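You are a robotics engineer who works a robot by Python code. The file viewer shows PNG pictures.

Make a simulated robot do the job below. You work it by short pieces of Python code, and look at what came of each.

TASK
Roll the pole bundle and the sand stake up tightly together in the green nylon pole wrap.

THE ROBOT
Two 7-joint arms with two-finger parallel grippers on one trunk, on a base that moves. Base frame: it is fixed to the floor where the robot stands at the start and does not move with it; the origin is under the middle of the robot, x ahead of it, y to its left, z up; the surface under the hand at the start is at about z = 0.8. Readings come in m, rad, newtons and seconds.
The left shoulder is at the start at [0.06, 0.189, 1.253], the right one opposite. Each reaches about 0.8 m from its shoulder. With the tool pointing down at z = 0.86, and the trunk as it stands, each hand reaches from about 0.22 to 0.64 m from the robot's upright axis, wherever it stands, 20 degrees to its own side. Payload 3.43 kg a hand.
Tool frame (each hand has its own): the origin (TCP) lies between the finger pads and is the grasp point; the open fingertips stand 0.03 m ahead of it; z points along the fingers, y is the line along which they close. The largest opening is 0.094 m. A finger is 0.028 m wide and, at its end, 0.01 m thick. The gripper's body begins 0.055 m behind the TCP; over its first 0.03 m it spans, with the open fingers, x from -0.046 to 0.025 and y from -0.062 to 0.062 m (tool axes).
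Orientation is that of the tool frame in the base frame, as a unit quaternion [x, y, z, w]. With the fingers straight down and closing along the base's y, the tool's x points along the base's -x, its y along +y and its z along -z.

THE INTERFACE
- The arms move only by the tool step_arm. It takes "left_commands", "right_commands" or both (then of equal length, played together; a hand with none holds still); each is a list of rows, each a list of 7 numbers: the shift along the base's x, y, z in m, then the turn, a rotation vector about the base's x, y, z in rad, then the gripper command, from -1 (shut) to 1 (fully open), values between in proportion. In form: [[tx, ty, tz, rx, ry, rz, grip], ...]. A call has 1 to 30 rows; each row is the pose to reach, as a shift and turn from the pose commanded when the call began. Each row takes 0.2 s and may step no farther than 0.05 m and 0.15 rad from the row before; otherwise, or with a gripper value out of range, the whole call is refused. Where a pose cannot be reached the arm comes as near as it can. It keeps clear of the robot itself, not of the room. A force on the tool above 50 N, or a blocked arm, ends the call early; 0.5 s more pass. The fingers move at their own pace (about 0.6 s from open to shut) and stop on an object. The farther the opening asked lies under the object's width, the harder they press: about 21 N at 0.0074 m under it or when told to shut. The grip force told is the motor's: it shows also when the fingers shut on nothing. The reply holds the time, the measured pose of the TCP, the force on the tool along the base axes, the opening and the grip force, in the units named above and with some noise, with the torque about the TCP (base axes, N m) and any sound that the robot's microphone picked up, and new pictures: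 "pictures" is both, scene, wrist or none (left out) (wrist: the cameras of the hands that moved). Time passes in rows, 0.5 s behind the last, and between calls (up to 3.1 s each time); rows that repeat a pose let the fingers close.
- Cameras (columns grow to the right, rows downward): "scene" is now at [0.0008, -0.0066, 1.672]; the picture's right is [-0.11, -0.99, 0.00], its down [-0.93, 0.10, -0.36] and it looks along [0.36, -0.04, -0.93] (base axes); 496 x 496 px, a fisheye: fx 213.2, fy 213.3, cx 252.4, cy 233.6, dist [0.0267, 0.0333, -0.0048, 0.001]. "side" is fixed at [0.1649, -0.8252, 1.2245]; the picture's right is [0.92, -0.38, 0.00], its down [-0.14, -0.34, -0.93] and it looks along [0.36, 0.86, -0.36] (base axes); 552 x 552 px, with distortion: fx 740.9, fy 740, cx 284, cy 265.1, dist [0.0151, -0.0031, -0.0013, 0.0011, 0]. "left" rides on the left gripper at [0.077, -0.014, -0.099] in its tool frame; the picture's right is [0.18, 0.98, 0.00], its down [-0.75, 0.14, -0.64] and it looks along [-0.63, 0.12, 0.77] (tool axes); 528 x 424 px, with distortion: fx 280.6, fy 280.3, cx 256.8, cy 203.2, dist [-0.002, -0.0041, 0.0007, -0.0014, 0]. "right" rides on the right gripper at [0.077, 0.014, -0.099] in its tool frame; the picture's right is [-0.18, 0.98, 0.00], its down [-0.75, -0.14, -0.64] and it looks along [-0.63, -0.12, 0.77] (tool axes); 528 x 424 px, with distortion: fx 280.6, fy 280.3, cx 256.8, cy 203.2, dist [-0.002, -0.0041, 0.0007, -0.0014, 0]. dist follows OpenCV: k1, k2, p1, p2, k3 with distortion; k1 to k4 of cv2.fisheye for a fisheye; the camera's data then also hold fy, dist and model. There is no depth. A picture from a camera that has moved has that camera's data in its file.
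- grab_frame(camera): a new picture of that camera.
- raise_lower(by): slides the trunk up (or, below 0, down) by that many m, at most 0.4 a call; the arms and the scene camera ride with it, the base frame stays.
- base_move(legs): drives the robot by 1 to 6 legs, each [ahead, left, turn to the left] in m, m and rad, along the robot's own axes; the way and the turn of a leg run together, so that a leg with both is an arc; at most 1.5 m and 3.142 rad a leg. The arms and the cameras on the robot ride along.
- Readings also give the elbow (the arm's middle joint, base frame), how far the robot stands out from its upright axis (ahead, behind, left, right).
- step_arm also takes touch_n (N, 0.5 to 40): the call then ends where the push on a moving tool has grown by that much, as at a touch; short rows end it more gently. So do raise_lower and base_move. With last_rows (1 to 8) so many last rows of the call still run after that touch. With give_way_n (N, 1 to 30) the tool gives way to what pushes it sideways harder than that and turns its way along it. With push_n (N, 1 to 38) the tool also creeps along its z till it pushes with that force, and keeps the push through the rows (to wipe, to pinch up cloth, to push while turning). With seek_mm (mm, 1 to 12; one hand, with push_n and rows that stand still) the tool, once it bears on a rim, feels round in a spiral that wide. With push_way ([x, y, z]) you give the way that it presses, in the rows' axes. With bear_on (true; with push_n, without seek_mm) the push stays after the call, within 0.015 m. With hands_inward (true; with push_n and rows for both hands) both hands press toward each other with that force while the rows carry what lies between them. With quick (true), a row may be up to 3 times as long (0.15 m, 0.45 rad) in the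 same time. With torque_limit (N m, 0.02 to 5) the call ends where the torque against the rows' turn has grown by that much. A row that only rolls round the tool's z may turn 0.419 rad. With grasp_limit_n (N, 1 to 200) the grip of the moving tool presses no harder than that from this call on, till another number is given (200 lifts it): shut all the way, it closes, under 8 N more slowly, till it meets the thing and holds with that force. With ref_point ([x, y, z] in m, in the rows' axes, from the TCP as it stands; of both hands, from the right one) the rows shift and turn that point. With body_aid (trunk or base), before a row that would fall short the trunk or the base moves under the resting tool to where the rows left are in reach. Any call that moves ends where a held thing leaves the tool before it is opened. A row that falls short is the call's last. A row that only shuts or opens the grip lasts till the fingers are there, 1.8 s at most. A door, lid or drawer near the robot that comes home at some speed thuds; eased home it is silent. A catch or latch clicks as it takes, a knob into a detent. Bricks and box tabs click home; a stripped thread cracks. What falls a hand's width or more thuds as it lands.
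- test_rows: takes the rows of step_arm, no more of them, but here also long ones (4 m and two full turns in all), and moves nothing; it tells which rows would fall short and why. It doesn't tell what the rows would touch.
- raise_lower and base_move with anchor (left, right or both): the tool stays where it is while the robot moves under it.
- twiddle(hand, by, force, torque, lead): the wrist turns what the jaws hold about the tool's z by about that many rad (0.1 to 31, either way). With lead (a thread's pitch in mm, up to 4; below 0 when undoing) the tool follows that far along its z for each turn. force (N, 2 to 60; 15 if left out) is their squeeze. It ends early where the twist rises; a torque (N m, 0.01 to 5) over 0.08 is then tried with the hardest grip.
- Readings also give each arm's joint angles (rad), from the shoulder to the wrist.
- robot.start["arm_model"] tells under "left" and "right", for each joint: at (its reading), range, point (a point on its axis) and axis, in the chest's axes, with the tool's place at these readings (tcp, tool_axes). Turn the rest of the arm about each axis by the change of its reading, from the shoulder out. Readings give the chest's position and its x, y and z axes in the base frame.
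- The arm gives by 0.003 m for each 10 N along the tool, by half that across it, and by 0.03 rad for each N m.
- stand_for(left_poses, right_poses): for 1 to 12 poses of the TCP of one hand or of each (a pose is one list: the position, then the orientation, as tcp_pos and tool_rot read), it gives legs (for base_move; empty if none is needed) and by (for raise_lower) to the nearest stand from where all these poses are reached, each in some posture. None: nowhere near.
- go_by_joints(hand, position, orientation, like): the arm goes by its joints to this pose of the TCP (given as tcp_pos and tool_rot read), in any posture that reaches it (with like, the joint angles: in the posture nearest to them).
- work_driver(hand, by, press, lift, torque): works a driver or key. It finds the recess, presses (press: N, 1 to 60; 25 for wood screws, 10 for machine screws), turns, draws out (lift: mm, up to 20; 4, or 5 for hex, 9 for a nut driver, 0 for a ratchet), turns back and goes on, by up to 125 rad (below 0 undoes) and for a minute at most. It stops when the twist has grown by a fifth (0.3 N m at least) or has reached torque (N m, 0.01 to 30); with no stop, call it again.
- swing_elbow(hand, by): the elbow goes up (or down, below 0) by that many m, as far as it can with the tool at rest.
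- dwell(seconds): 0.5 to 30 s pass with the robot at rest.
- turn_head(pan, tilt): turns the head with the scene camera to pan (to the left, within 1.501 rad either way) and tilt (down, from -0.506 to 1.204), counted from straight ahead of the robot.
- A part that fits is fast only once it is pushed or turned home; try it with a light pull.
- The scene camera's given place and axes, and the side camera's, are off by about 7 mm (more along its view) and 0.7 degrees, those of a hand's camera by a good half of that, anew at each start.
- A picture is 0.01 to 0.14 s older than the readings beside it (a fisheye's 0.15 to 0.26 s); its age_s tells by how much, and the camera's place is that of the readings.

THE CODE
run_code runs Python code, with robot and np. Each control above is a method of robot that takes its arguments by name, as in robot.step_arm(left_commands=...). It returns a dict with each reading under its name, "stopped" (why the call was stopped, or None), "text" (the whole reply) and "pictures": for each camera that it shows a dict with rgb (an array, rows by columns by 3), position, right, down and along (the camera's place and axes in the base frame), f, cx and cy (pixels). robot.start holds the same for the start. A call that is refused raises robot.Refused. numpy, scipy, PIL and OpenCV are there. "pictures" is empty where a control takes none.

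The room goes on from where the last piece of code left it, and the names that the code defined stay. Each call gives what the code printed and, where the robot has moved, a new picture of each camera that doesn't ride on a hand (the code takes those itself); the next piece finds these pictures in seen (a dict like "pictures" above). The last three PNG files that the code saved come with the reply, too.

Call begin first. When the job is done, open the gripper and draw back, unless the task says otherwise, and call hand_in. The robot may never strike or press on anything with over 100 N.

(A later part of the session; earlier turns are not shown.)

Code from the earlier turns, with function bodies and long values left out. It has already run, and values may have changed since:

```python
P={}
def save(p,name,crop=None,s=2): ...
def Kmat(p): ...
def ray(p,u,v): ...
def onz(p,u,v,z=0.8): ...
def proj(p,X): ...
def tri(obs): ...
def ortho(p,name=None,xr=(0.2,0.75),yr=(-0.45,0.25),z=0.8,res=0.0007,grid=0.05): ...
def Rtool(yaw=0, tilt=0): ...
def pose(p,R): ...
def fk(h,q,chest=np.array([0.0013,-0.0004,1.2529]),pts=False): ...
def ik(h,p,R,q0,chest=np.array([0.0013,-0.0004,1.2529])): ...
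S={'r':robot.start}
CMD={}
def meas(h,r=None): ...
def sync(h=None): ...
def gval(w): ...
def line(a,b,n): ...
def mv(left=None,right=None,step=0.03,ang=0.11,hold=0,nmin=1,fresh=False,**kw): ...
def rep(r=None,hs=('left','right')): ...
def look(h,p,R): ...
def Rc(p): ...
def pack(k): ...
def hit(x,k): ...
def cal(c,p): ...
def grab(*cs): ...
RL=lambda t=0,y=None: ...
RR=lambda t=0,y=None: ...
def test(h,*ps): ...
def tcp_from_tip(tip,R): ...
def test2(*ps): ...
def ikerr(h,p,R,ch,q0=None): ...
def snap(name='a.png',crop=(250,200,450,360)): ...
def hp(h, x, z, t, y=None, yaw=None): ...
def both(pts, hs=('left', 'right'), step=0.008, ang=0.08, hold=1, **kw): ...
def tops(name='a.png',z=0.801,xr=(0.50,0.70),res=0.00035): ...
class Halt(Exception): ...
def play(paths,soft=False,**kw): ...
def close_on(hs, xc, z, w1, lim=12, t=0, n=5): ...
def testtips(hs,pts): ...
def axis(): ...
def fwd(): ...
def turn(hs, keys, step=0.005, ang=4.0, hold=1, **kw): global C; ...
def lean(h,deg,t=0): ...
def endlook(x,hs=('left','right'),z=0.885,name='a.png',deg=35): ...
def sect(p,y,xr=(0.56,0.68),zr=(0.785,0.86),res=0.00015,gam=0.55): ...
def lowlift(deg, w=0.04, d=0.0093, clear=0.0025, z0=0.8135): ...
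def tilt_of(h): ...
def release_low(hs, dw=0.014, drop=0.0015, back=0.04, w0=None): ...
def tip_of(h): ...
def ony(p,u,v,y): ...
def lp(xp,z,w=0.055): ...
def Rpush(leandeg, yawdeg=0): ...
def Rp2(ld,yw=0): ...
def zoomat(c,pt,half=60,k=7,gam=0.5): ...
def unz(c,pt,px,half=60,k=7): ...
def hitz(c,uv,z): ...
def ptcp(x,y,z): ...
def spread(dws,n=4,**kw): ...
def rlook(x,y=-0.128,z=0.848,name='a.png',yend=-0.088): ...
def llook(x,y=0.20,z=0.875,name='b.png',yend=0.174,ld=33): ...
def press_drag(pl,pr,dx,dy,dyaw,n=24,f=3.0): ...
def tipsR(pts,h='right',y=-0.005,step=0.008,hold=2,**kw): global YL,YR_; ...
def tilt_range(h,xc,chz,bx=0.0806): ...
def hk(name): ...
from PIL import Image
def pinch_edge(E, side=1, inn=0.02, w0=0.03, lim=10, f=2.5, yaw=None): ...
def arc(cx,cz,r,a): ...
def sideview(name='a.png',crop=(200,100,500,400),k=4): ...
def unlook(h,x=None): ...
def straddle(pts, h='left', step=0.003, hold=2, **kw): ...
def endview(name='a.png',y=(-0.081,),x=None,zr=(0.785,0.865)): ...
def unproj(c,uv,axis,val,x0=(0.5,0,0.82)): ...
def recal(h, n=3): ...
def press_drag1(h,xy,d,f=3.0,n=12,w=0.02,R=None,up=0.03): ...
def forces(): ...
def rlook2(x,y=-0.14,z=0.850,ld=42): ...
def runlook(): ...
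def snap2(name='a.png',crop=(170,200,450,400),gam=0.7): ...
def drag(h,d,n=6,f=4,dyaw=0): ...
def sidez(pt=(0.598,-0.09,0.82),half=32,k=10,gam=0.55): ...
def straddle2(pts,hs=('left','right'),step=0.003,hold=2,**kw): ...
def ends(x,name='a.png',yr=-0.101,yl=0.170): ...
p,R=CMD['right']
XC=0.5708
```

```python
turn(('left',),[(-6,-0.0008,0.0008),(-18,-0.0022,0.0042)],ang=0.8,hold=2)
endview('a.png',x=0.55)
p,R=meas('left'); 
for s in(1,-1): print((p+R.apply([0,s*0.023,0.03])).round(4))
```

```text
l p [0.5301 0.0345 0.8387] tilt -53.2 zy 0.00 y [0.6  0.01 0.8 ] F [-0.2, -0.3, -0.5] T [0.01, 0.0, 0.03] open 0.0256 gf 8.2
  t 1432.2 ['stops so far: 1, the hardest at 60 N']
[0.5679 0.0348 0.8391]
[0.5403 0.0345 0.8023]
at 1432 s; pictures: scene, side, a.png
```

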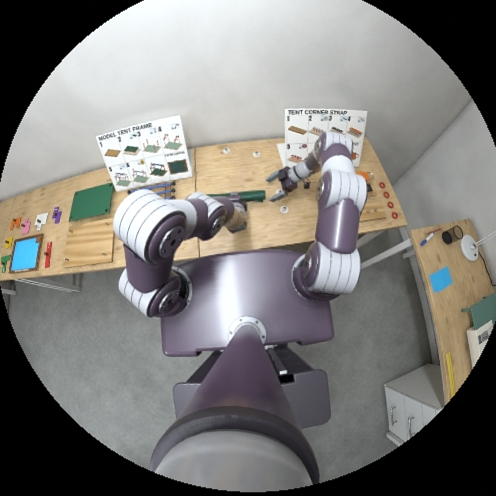

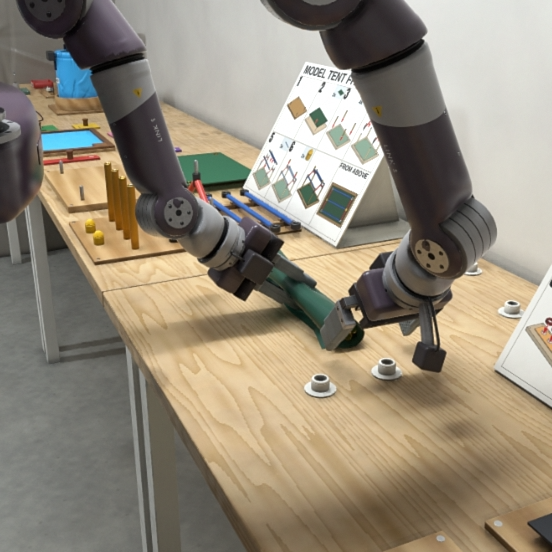

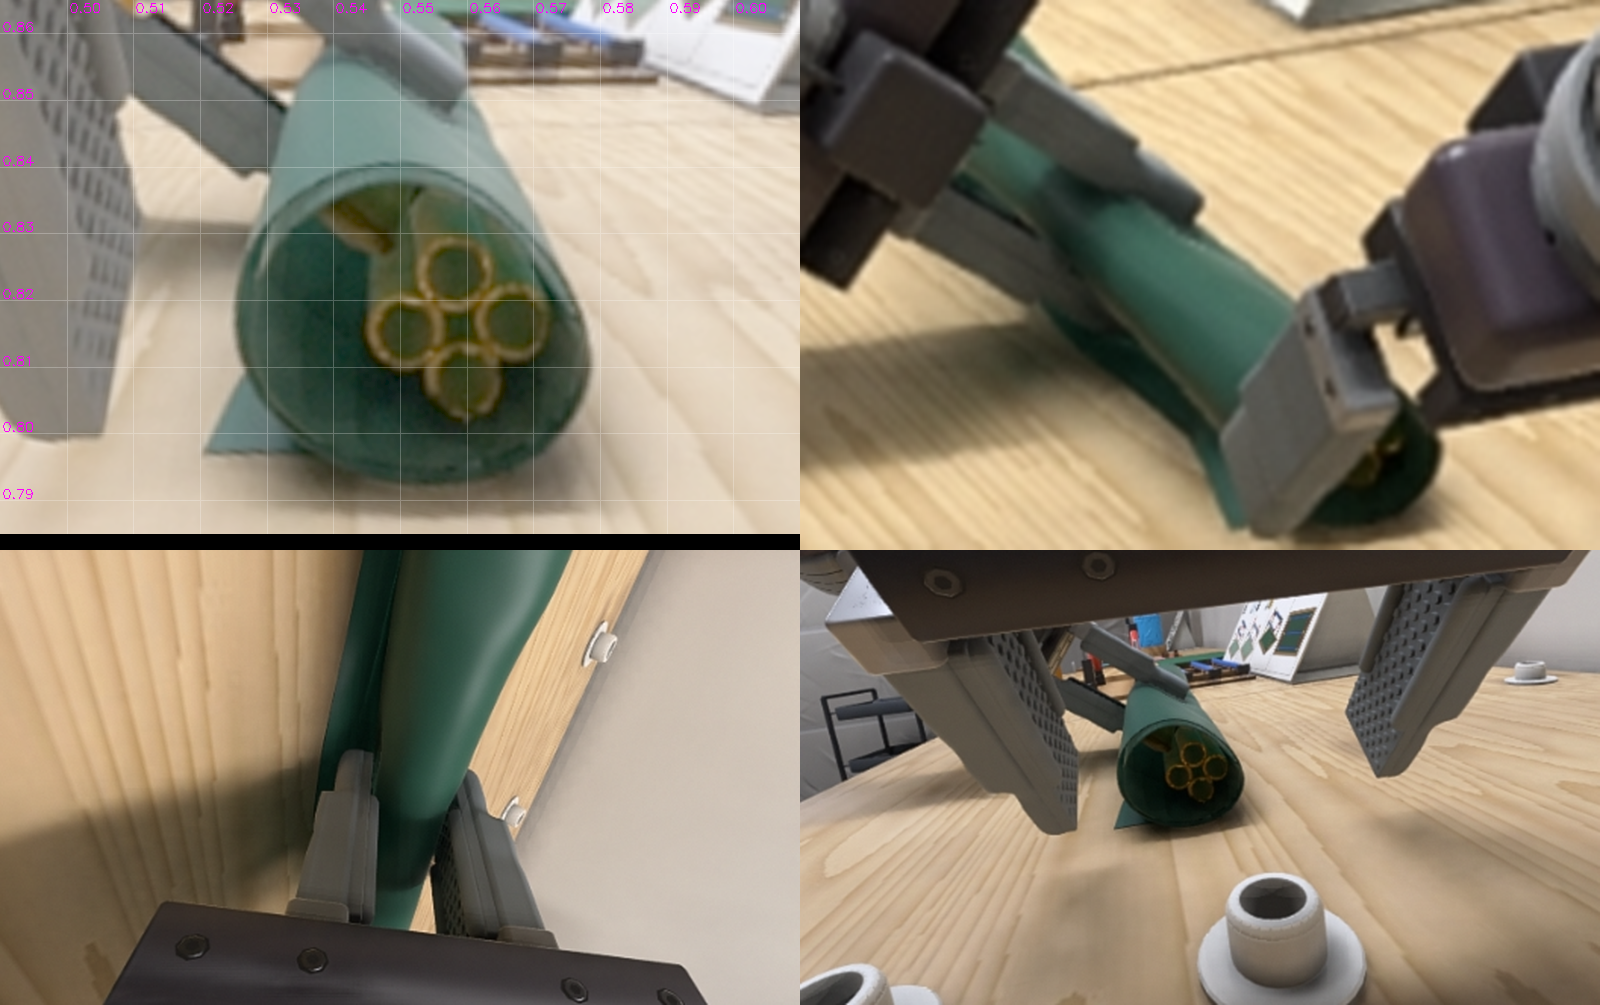

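```python
p0,R=CMD['left']; w0=0.0256; u=R.apply([0,1,0]); L=[]
for dw,dx,dz in((0.0015,0,0),(0.0045,0,0),(0.008,-0.001,0.0003),(0.0115,-0.003,0.0006),(0.0115,-0.005,0.0008),(0.0115,-0.007,0.001),(0.0115,-0.009,0.001),(0.0115,-0.011,0.001),(0.0115,-0.013,0.001),(0.0115,-0.015,0.001),(0.0115,-0.015,0.001)):
    L.append((p0+u*dw/2+[dx,0,dz],R,gval(w0+dw)))
play({'left':L})
endview('a.png',x=0.55)
```

```text
l p [0.5183 0.0335 0.8452] tilt -53.2 zy 0.01 y [0.6 0.  0.8] F [0.2, 0.2, -0.2] T [0.02, 0.0, 0.0] open 0.0376 gf 0.1
  t 1434.6 ['stops so far: 1, the hardest at 60 N']
at 1435 s; pictures: scene, side, a.png
```

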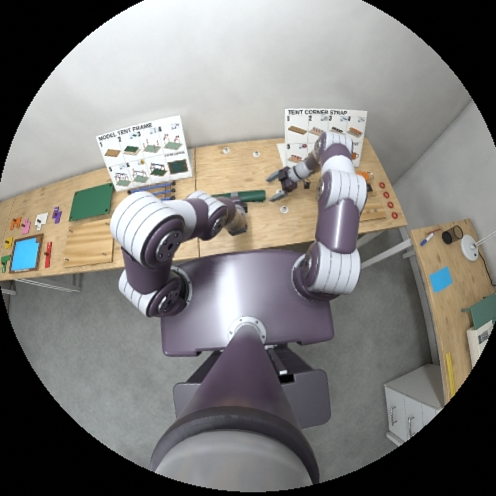

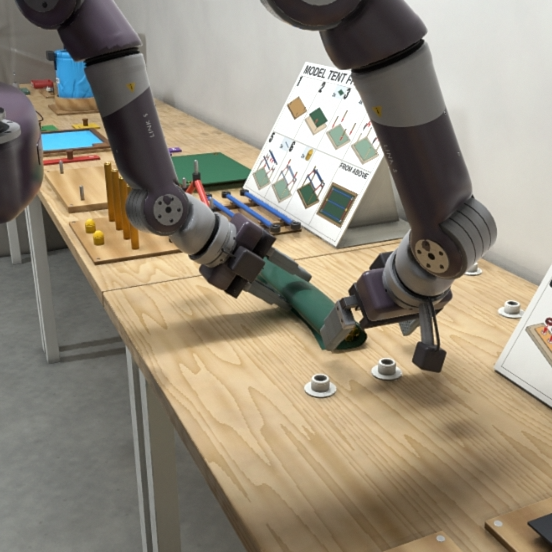

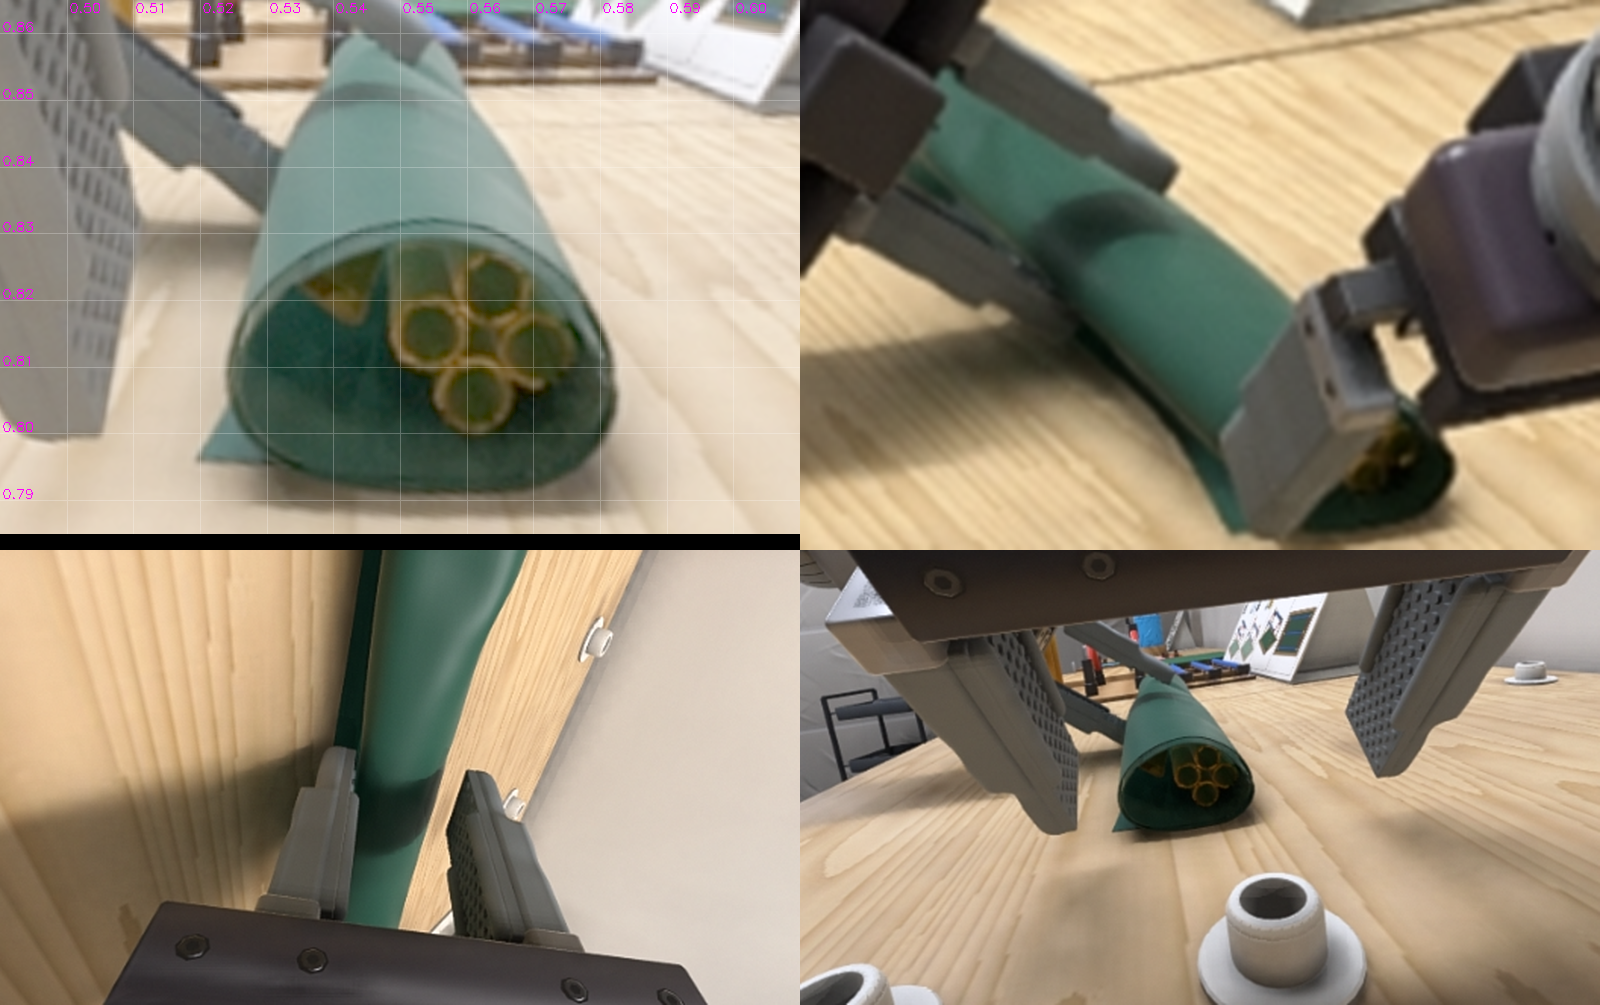

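```python
p0,R=CMD['left']
mv(left=(p0+[-0.016,0,0.001],R,None),step=0.002,hold=3)
endview('a.png',x=0.55)
```

```text
l p [0.502  0.0329 0.8456] tilt -53.2 zy 0.01 y [0.6 0.  0.8] F [-0.2, -0.3, -0.9] T [0.02, 0.03, 0.0] open 0.0376 gf 0.0
  t 1437.2 ['stops so far: 1, the hardest at 60 N']
at 1437 s; pictures: scene, side, a.png
```

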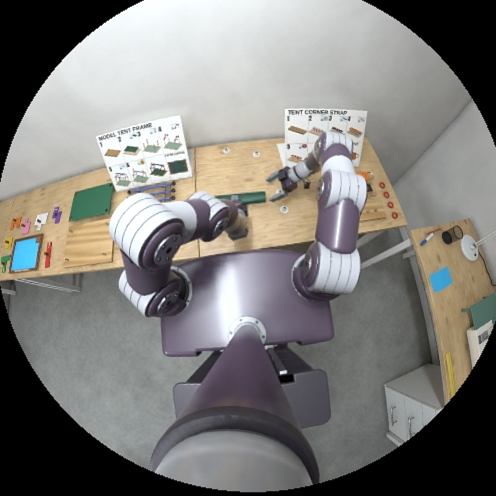

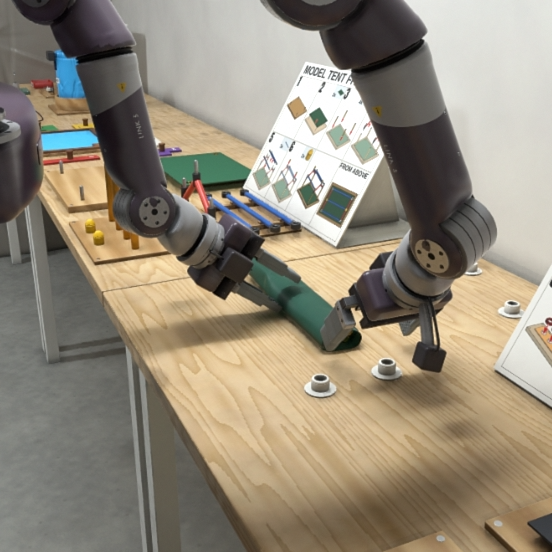

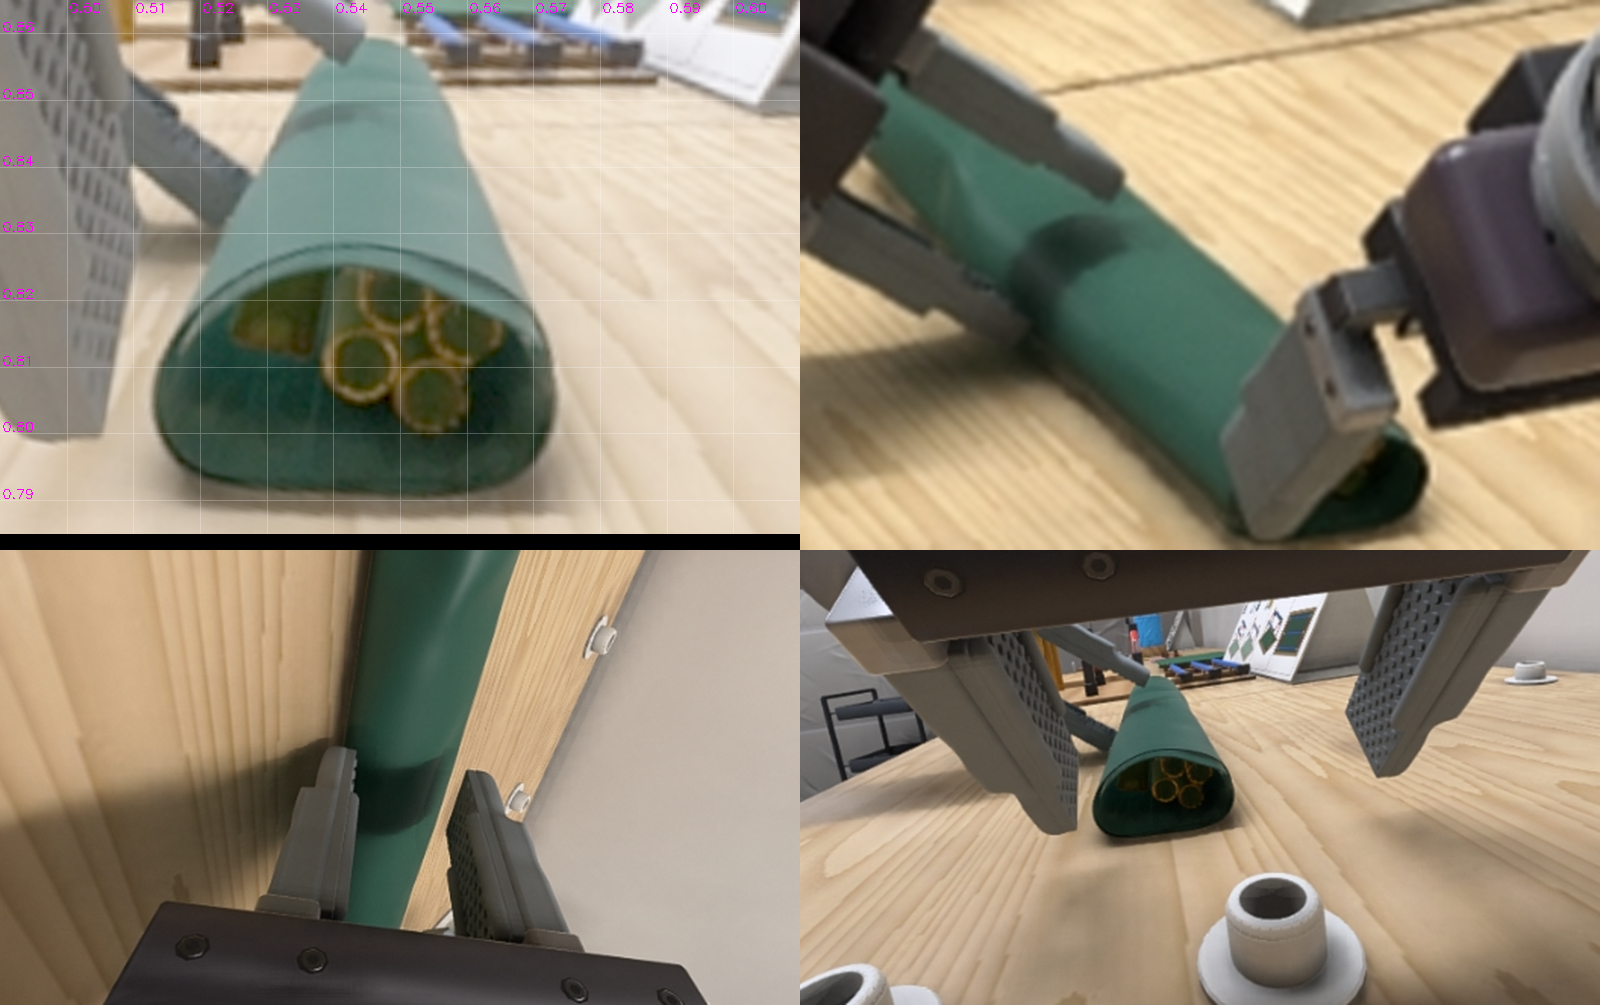

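```python
p0,R=CMD['left']
mv(left=(p0+[-0.02,0,0.001],R,None),step=0.002,hold=2,verbose=False)
mv(left=(p0+[-0.03,0,0.02],R,gval(0.05)),step=0.005,hold=2)
endview('a.png',x=0.545)
```

```text
l p [0.4721 0.0325 0.8659] tilt -53.0 zy 0.01 y [0.6 0.  0.8] F [0.3, 0.0, -0.4] T [0.01, 0.01, -0.01] open 0.05 gf 0.1
  t 1441.5 ['stops so far: 1, the hardest at 60 N']
at 1442 s; pictures: scene, side, a.png
```

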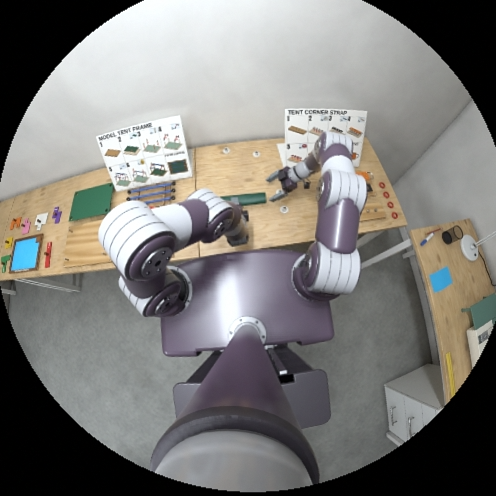

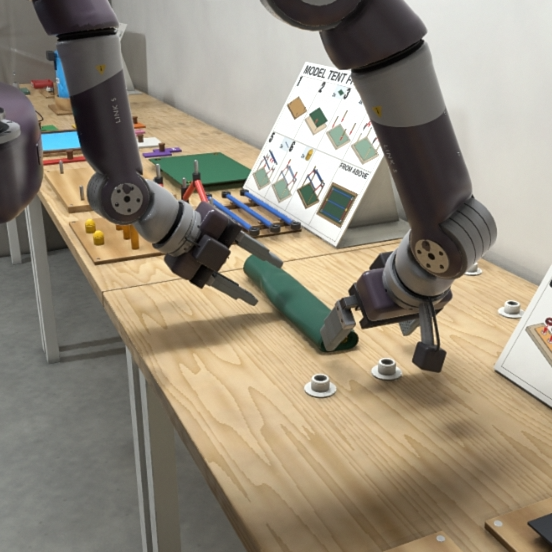

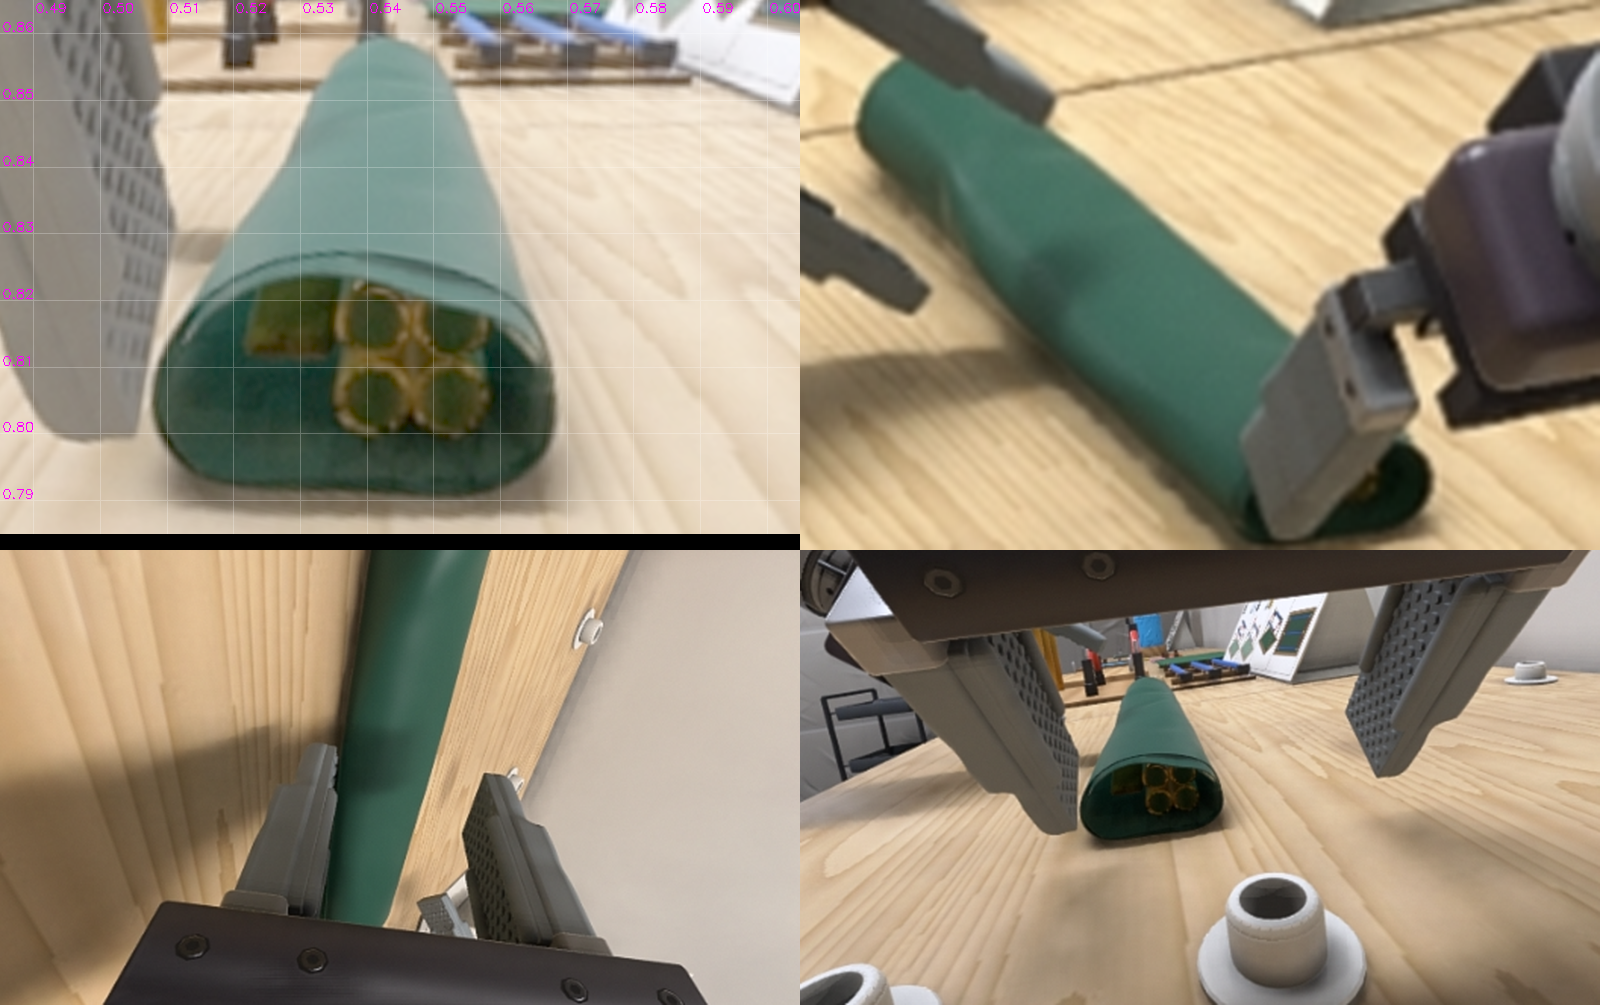

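```python
YAW=0; YL=0.06
both([(0.52,0.89,-53,None)],hs=('left',),step=0.012,hold=0,verbose=False)
both([(0.54,0.91,0,1)],hs=('left',),step=0.012,ang=0.03,hold=2)
recal('left',2)
grab('left')
top1=ortho(P['left'],xr=(0.48,0.60),yr=(-0.14,0.21),res=0.0003,grid=0.02,z=0.815)
llook(0.587,y=0.205,z=0.88,name='b.png',yend=0.140)
ends(0.54)
Image.fromarray(top1).save('c.png')
```

```text
l p [0.5394 0.0603 0.9421] tilt -0.1 zy -0.00 y [1. 0. 0.] F [-0.2, -1.0, 0.3] T [-0.01, 0.0, 0.03] open 0.0922 gf 0.2
  t 1450.1 ['stops so far: 1, the hardest at 60 N']
left bookkeeping off by [-0.0006  0.0002  0.002 ] [-0.24 -0.08  0.16]
at 1458 s; pictures: scene, side, b.png, a.png, c.png
```

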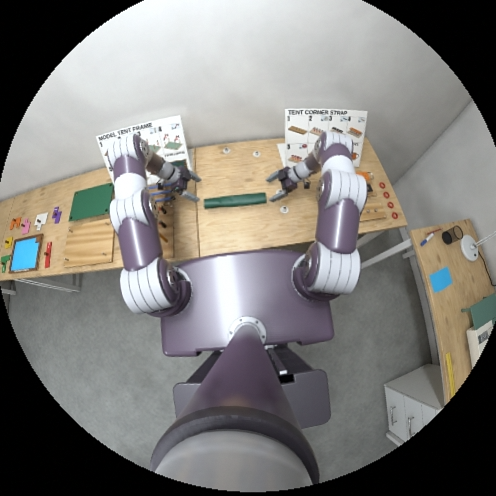

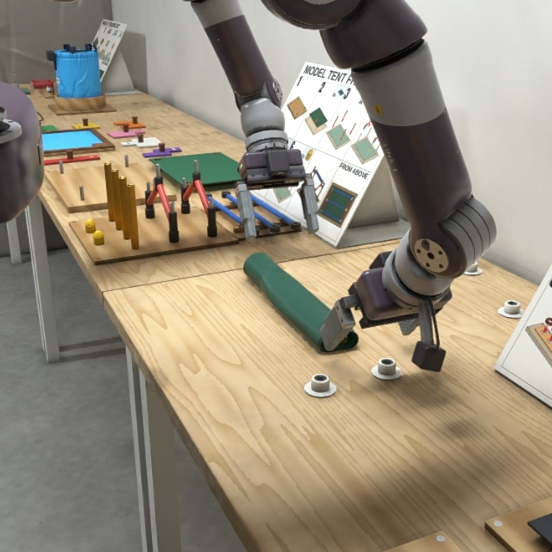

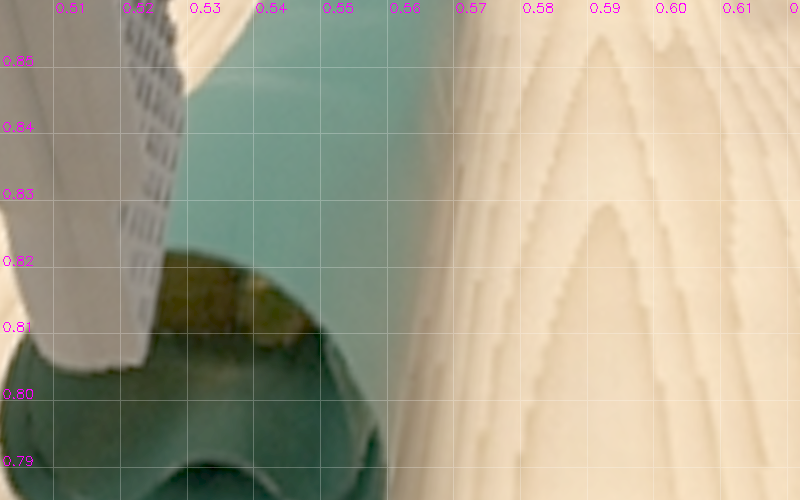

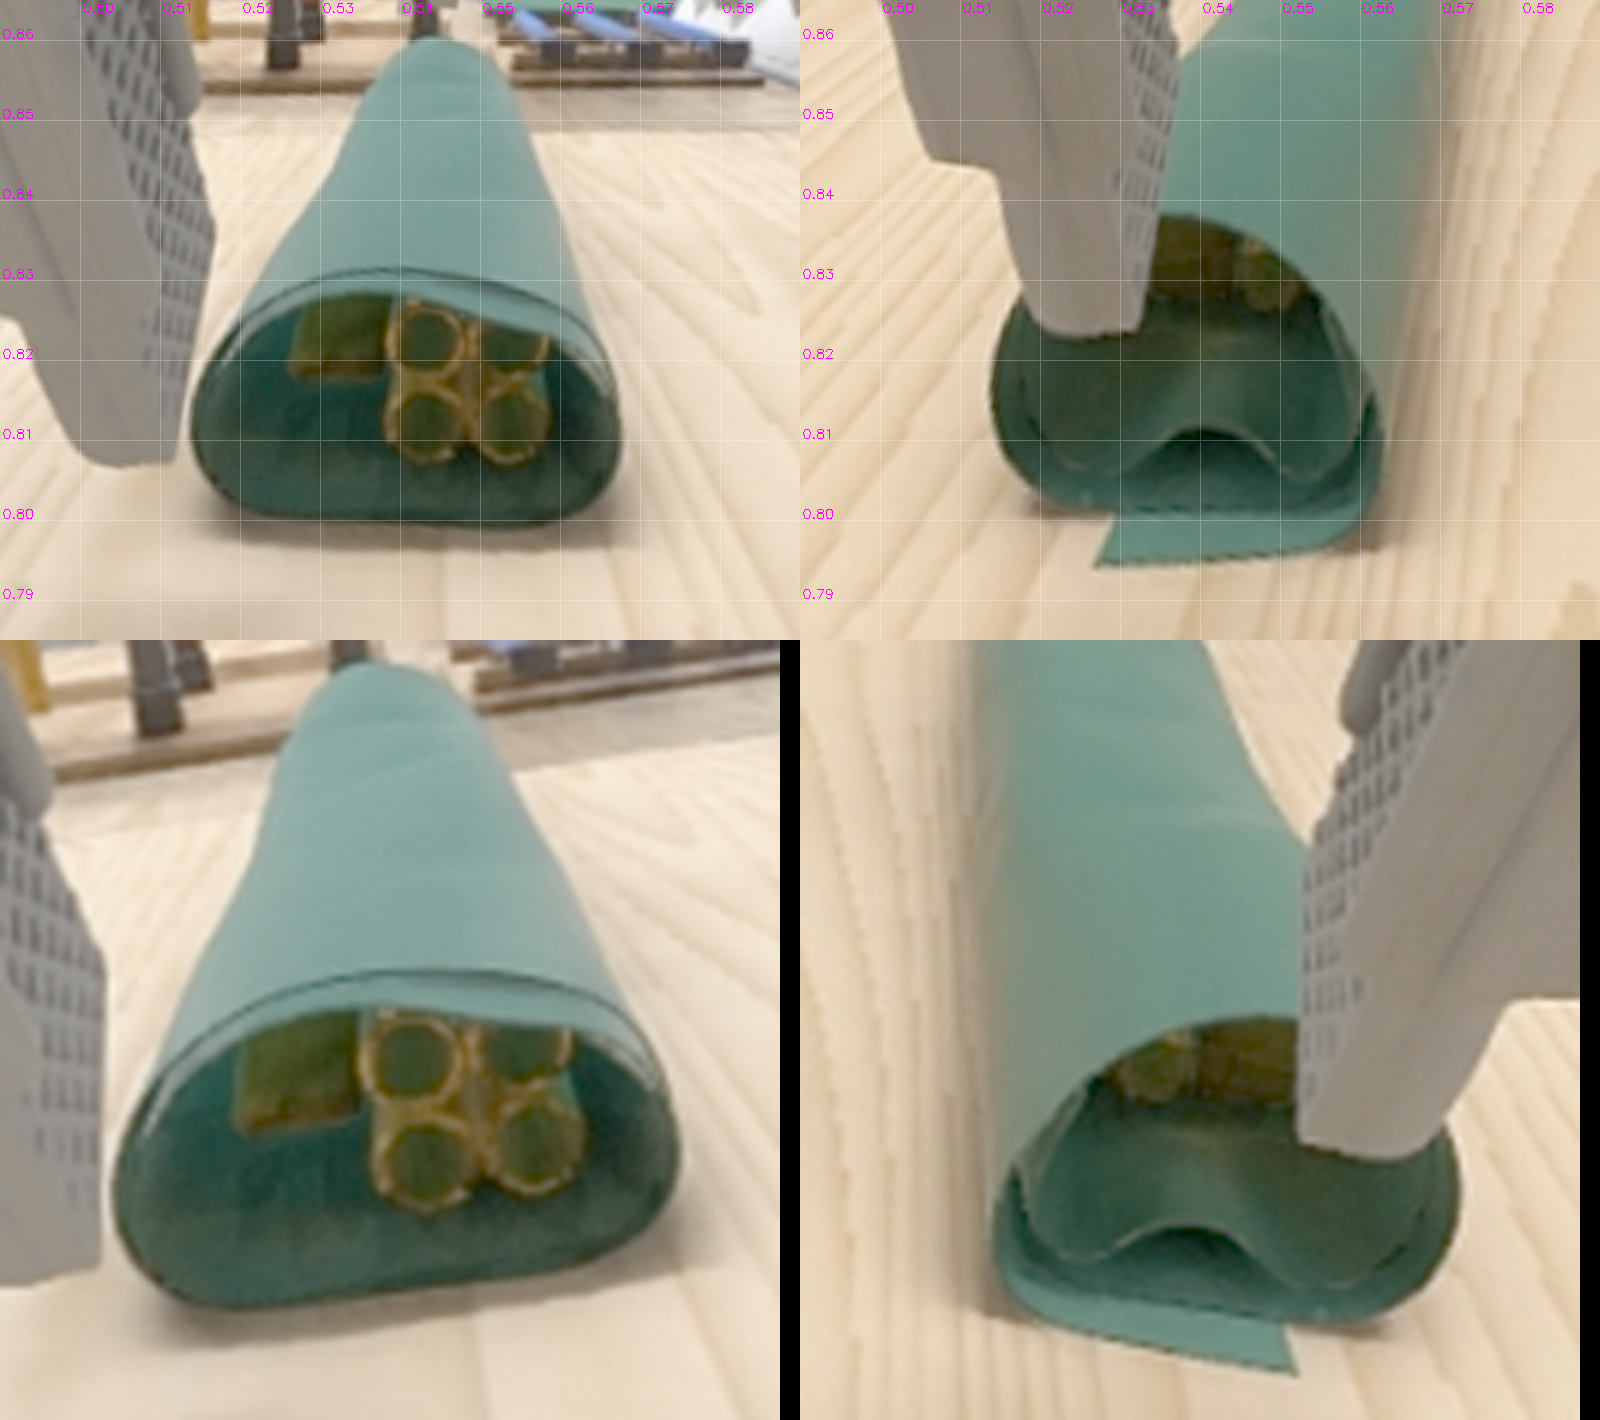

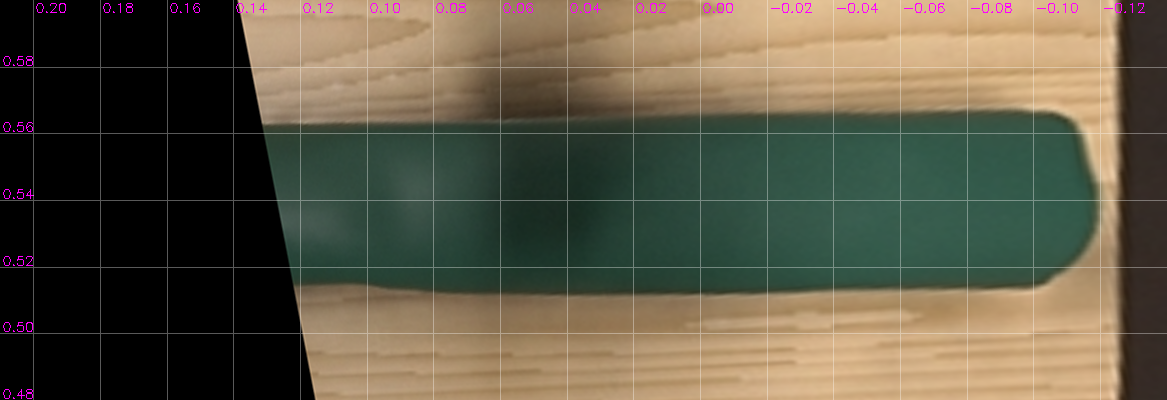

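```python
a0=P['right']['rgb'].astype(float); b0=P['left']['rgb'].astype(float)
S['r']=robot.dwell(seconds=20)
ends(0.54,'a.png')
print('picture change',np.abs(P['right']['rgb']-a0).mean().round(2),np.abs(P['left']['rgb']-b0).mean().round(2))
runlook(); unlook('left')
mv(left=([0.54,0.13,0.98],RL(0,0),1),right=([0.54,-0.07,0.98],RR(0,0),1),step=0.015,hold=3)
grab('left','right'); tops('b.png',z=0.815,xr=(0.48,0.60),res=0.0003)
```

```text
picture change 10.47 12.87
l p [0.5392 0.1321 0.978 ] tilt -0.2 zy 0.00 y [ 1. -0.  0.] F [0.7, -0.6, -0.3] T [0.0, -0.04, -0.01] open 0.0922 gf 0.1
r p [ 0.5413 -0.0685  0.9807] tilt -0.2 zy -0.00 y [-1. -0. -0.] F [-0.5, -0.1, -0.2] T [0.01, 0.0, -0.03] open 0.0936 gf 0.1
  t 1487.9 ['stops so far: 1, the hardest at 60 N']
at 1488 s; pictures: scene, side, a.png, b.png
```

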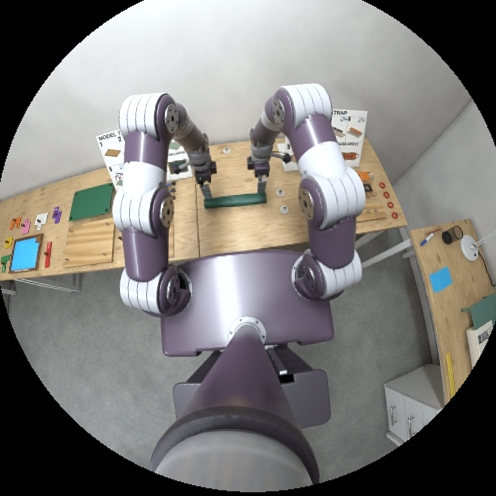

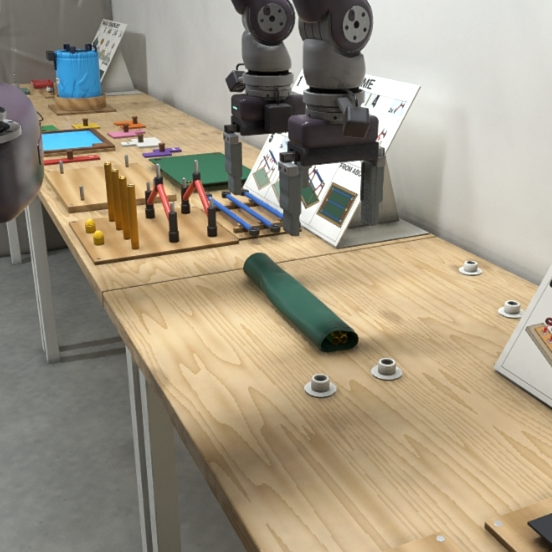

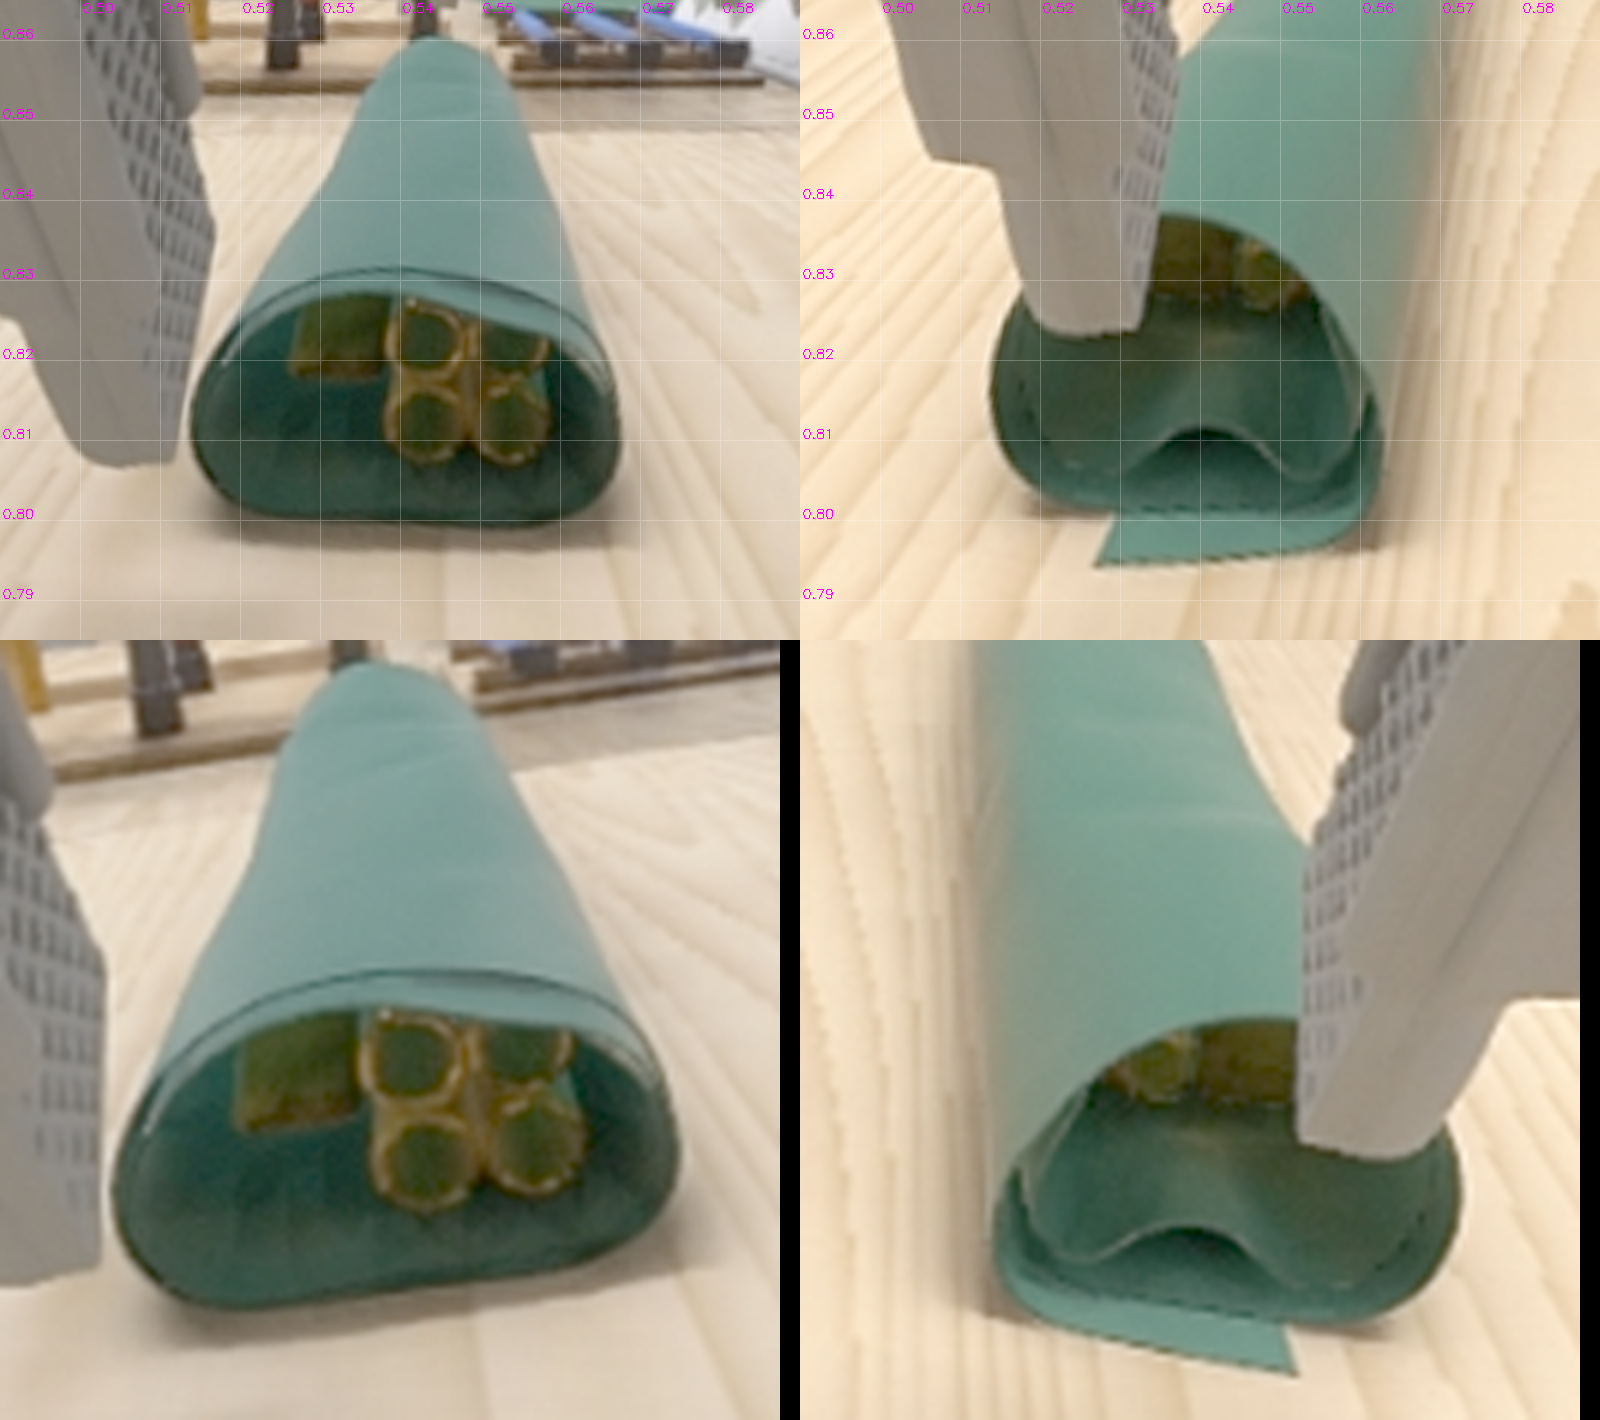

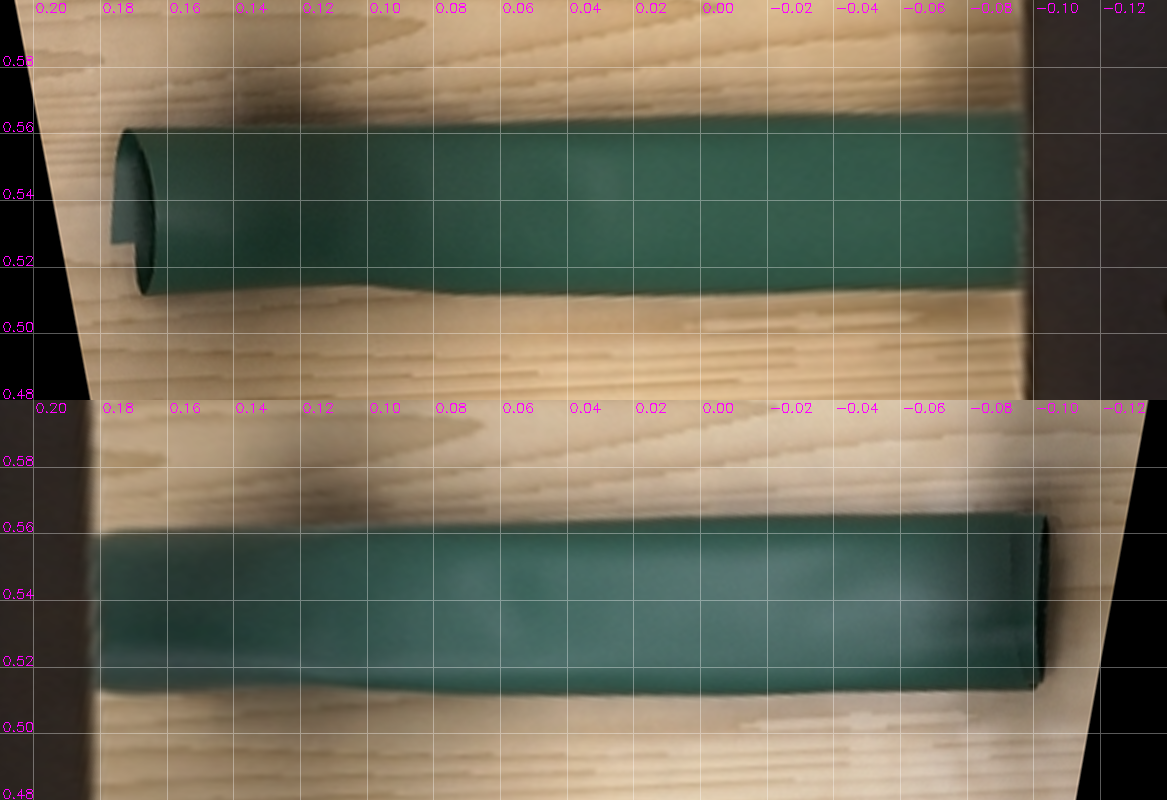

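```python
mv(left=([0.45,0.20,1.04],RL(0,0),1),right=([0.45,-0.16,1.04],RR(0,0),1),step=0.02,hold=2)
grab('side')
st=robot.start['pictures']['side']['rgb']
Image.fromarray(np.hstack([st,P['side']['rgb']])).resize((1656,828),Image.LANCZOS).save('a.png')
```

```text
l p [0.4494 0.1997 1.0387] tilt -0.2 zy 0.00 y [ 1. -0.  0.] F [-0.5, -0.2, 0.1] T [0.0, -0.01, -0.02] open 0.0922 gf 0.0
r p [ 0.4498 -0.1586  1.0398] tilt -0.2 zy -0.00 y [-1. -0. -0.] F [-0.1, 0.5, 0.1] T [0.0, 0.02, -0.01] open 0.0936 gf 0.2
  t 1490.4 ['stops so far: 1, the hardest at 60 N']
at 1490 s; pictures: scene, side, a.png
```

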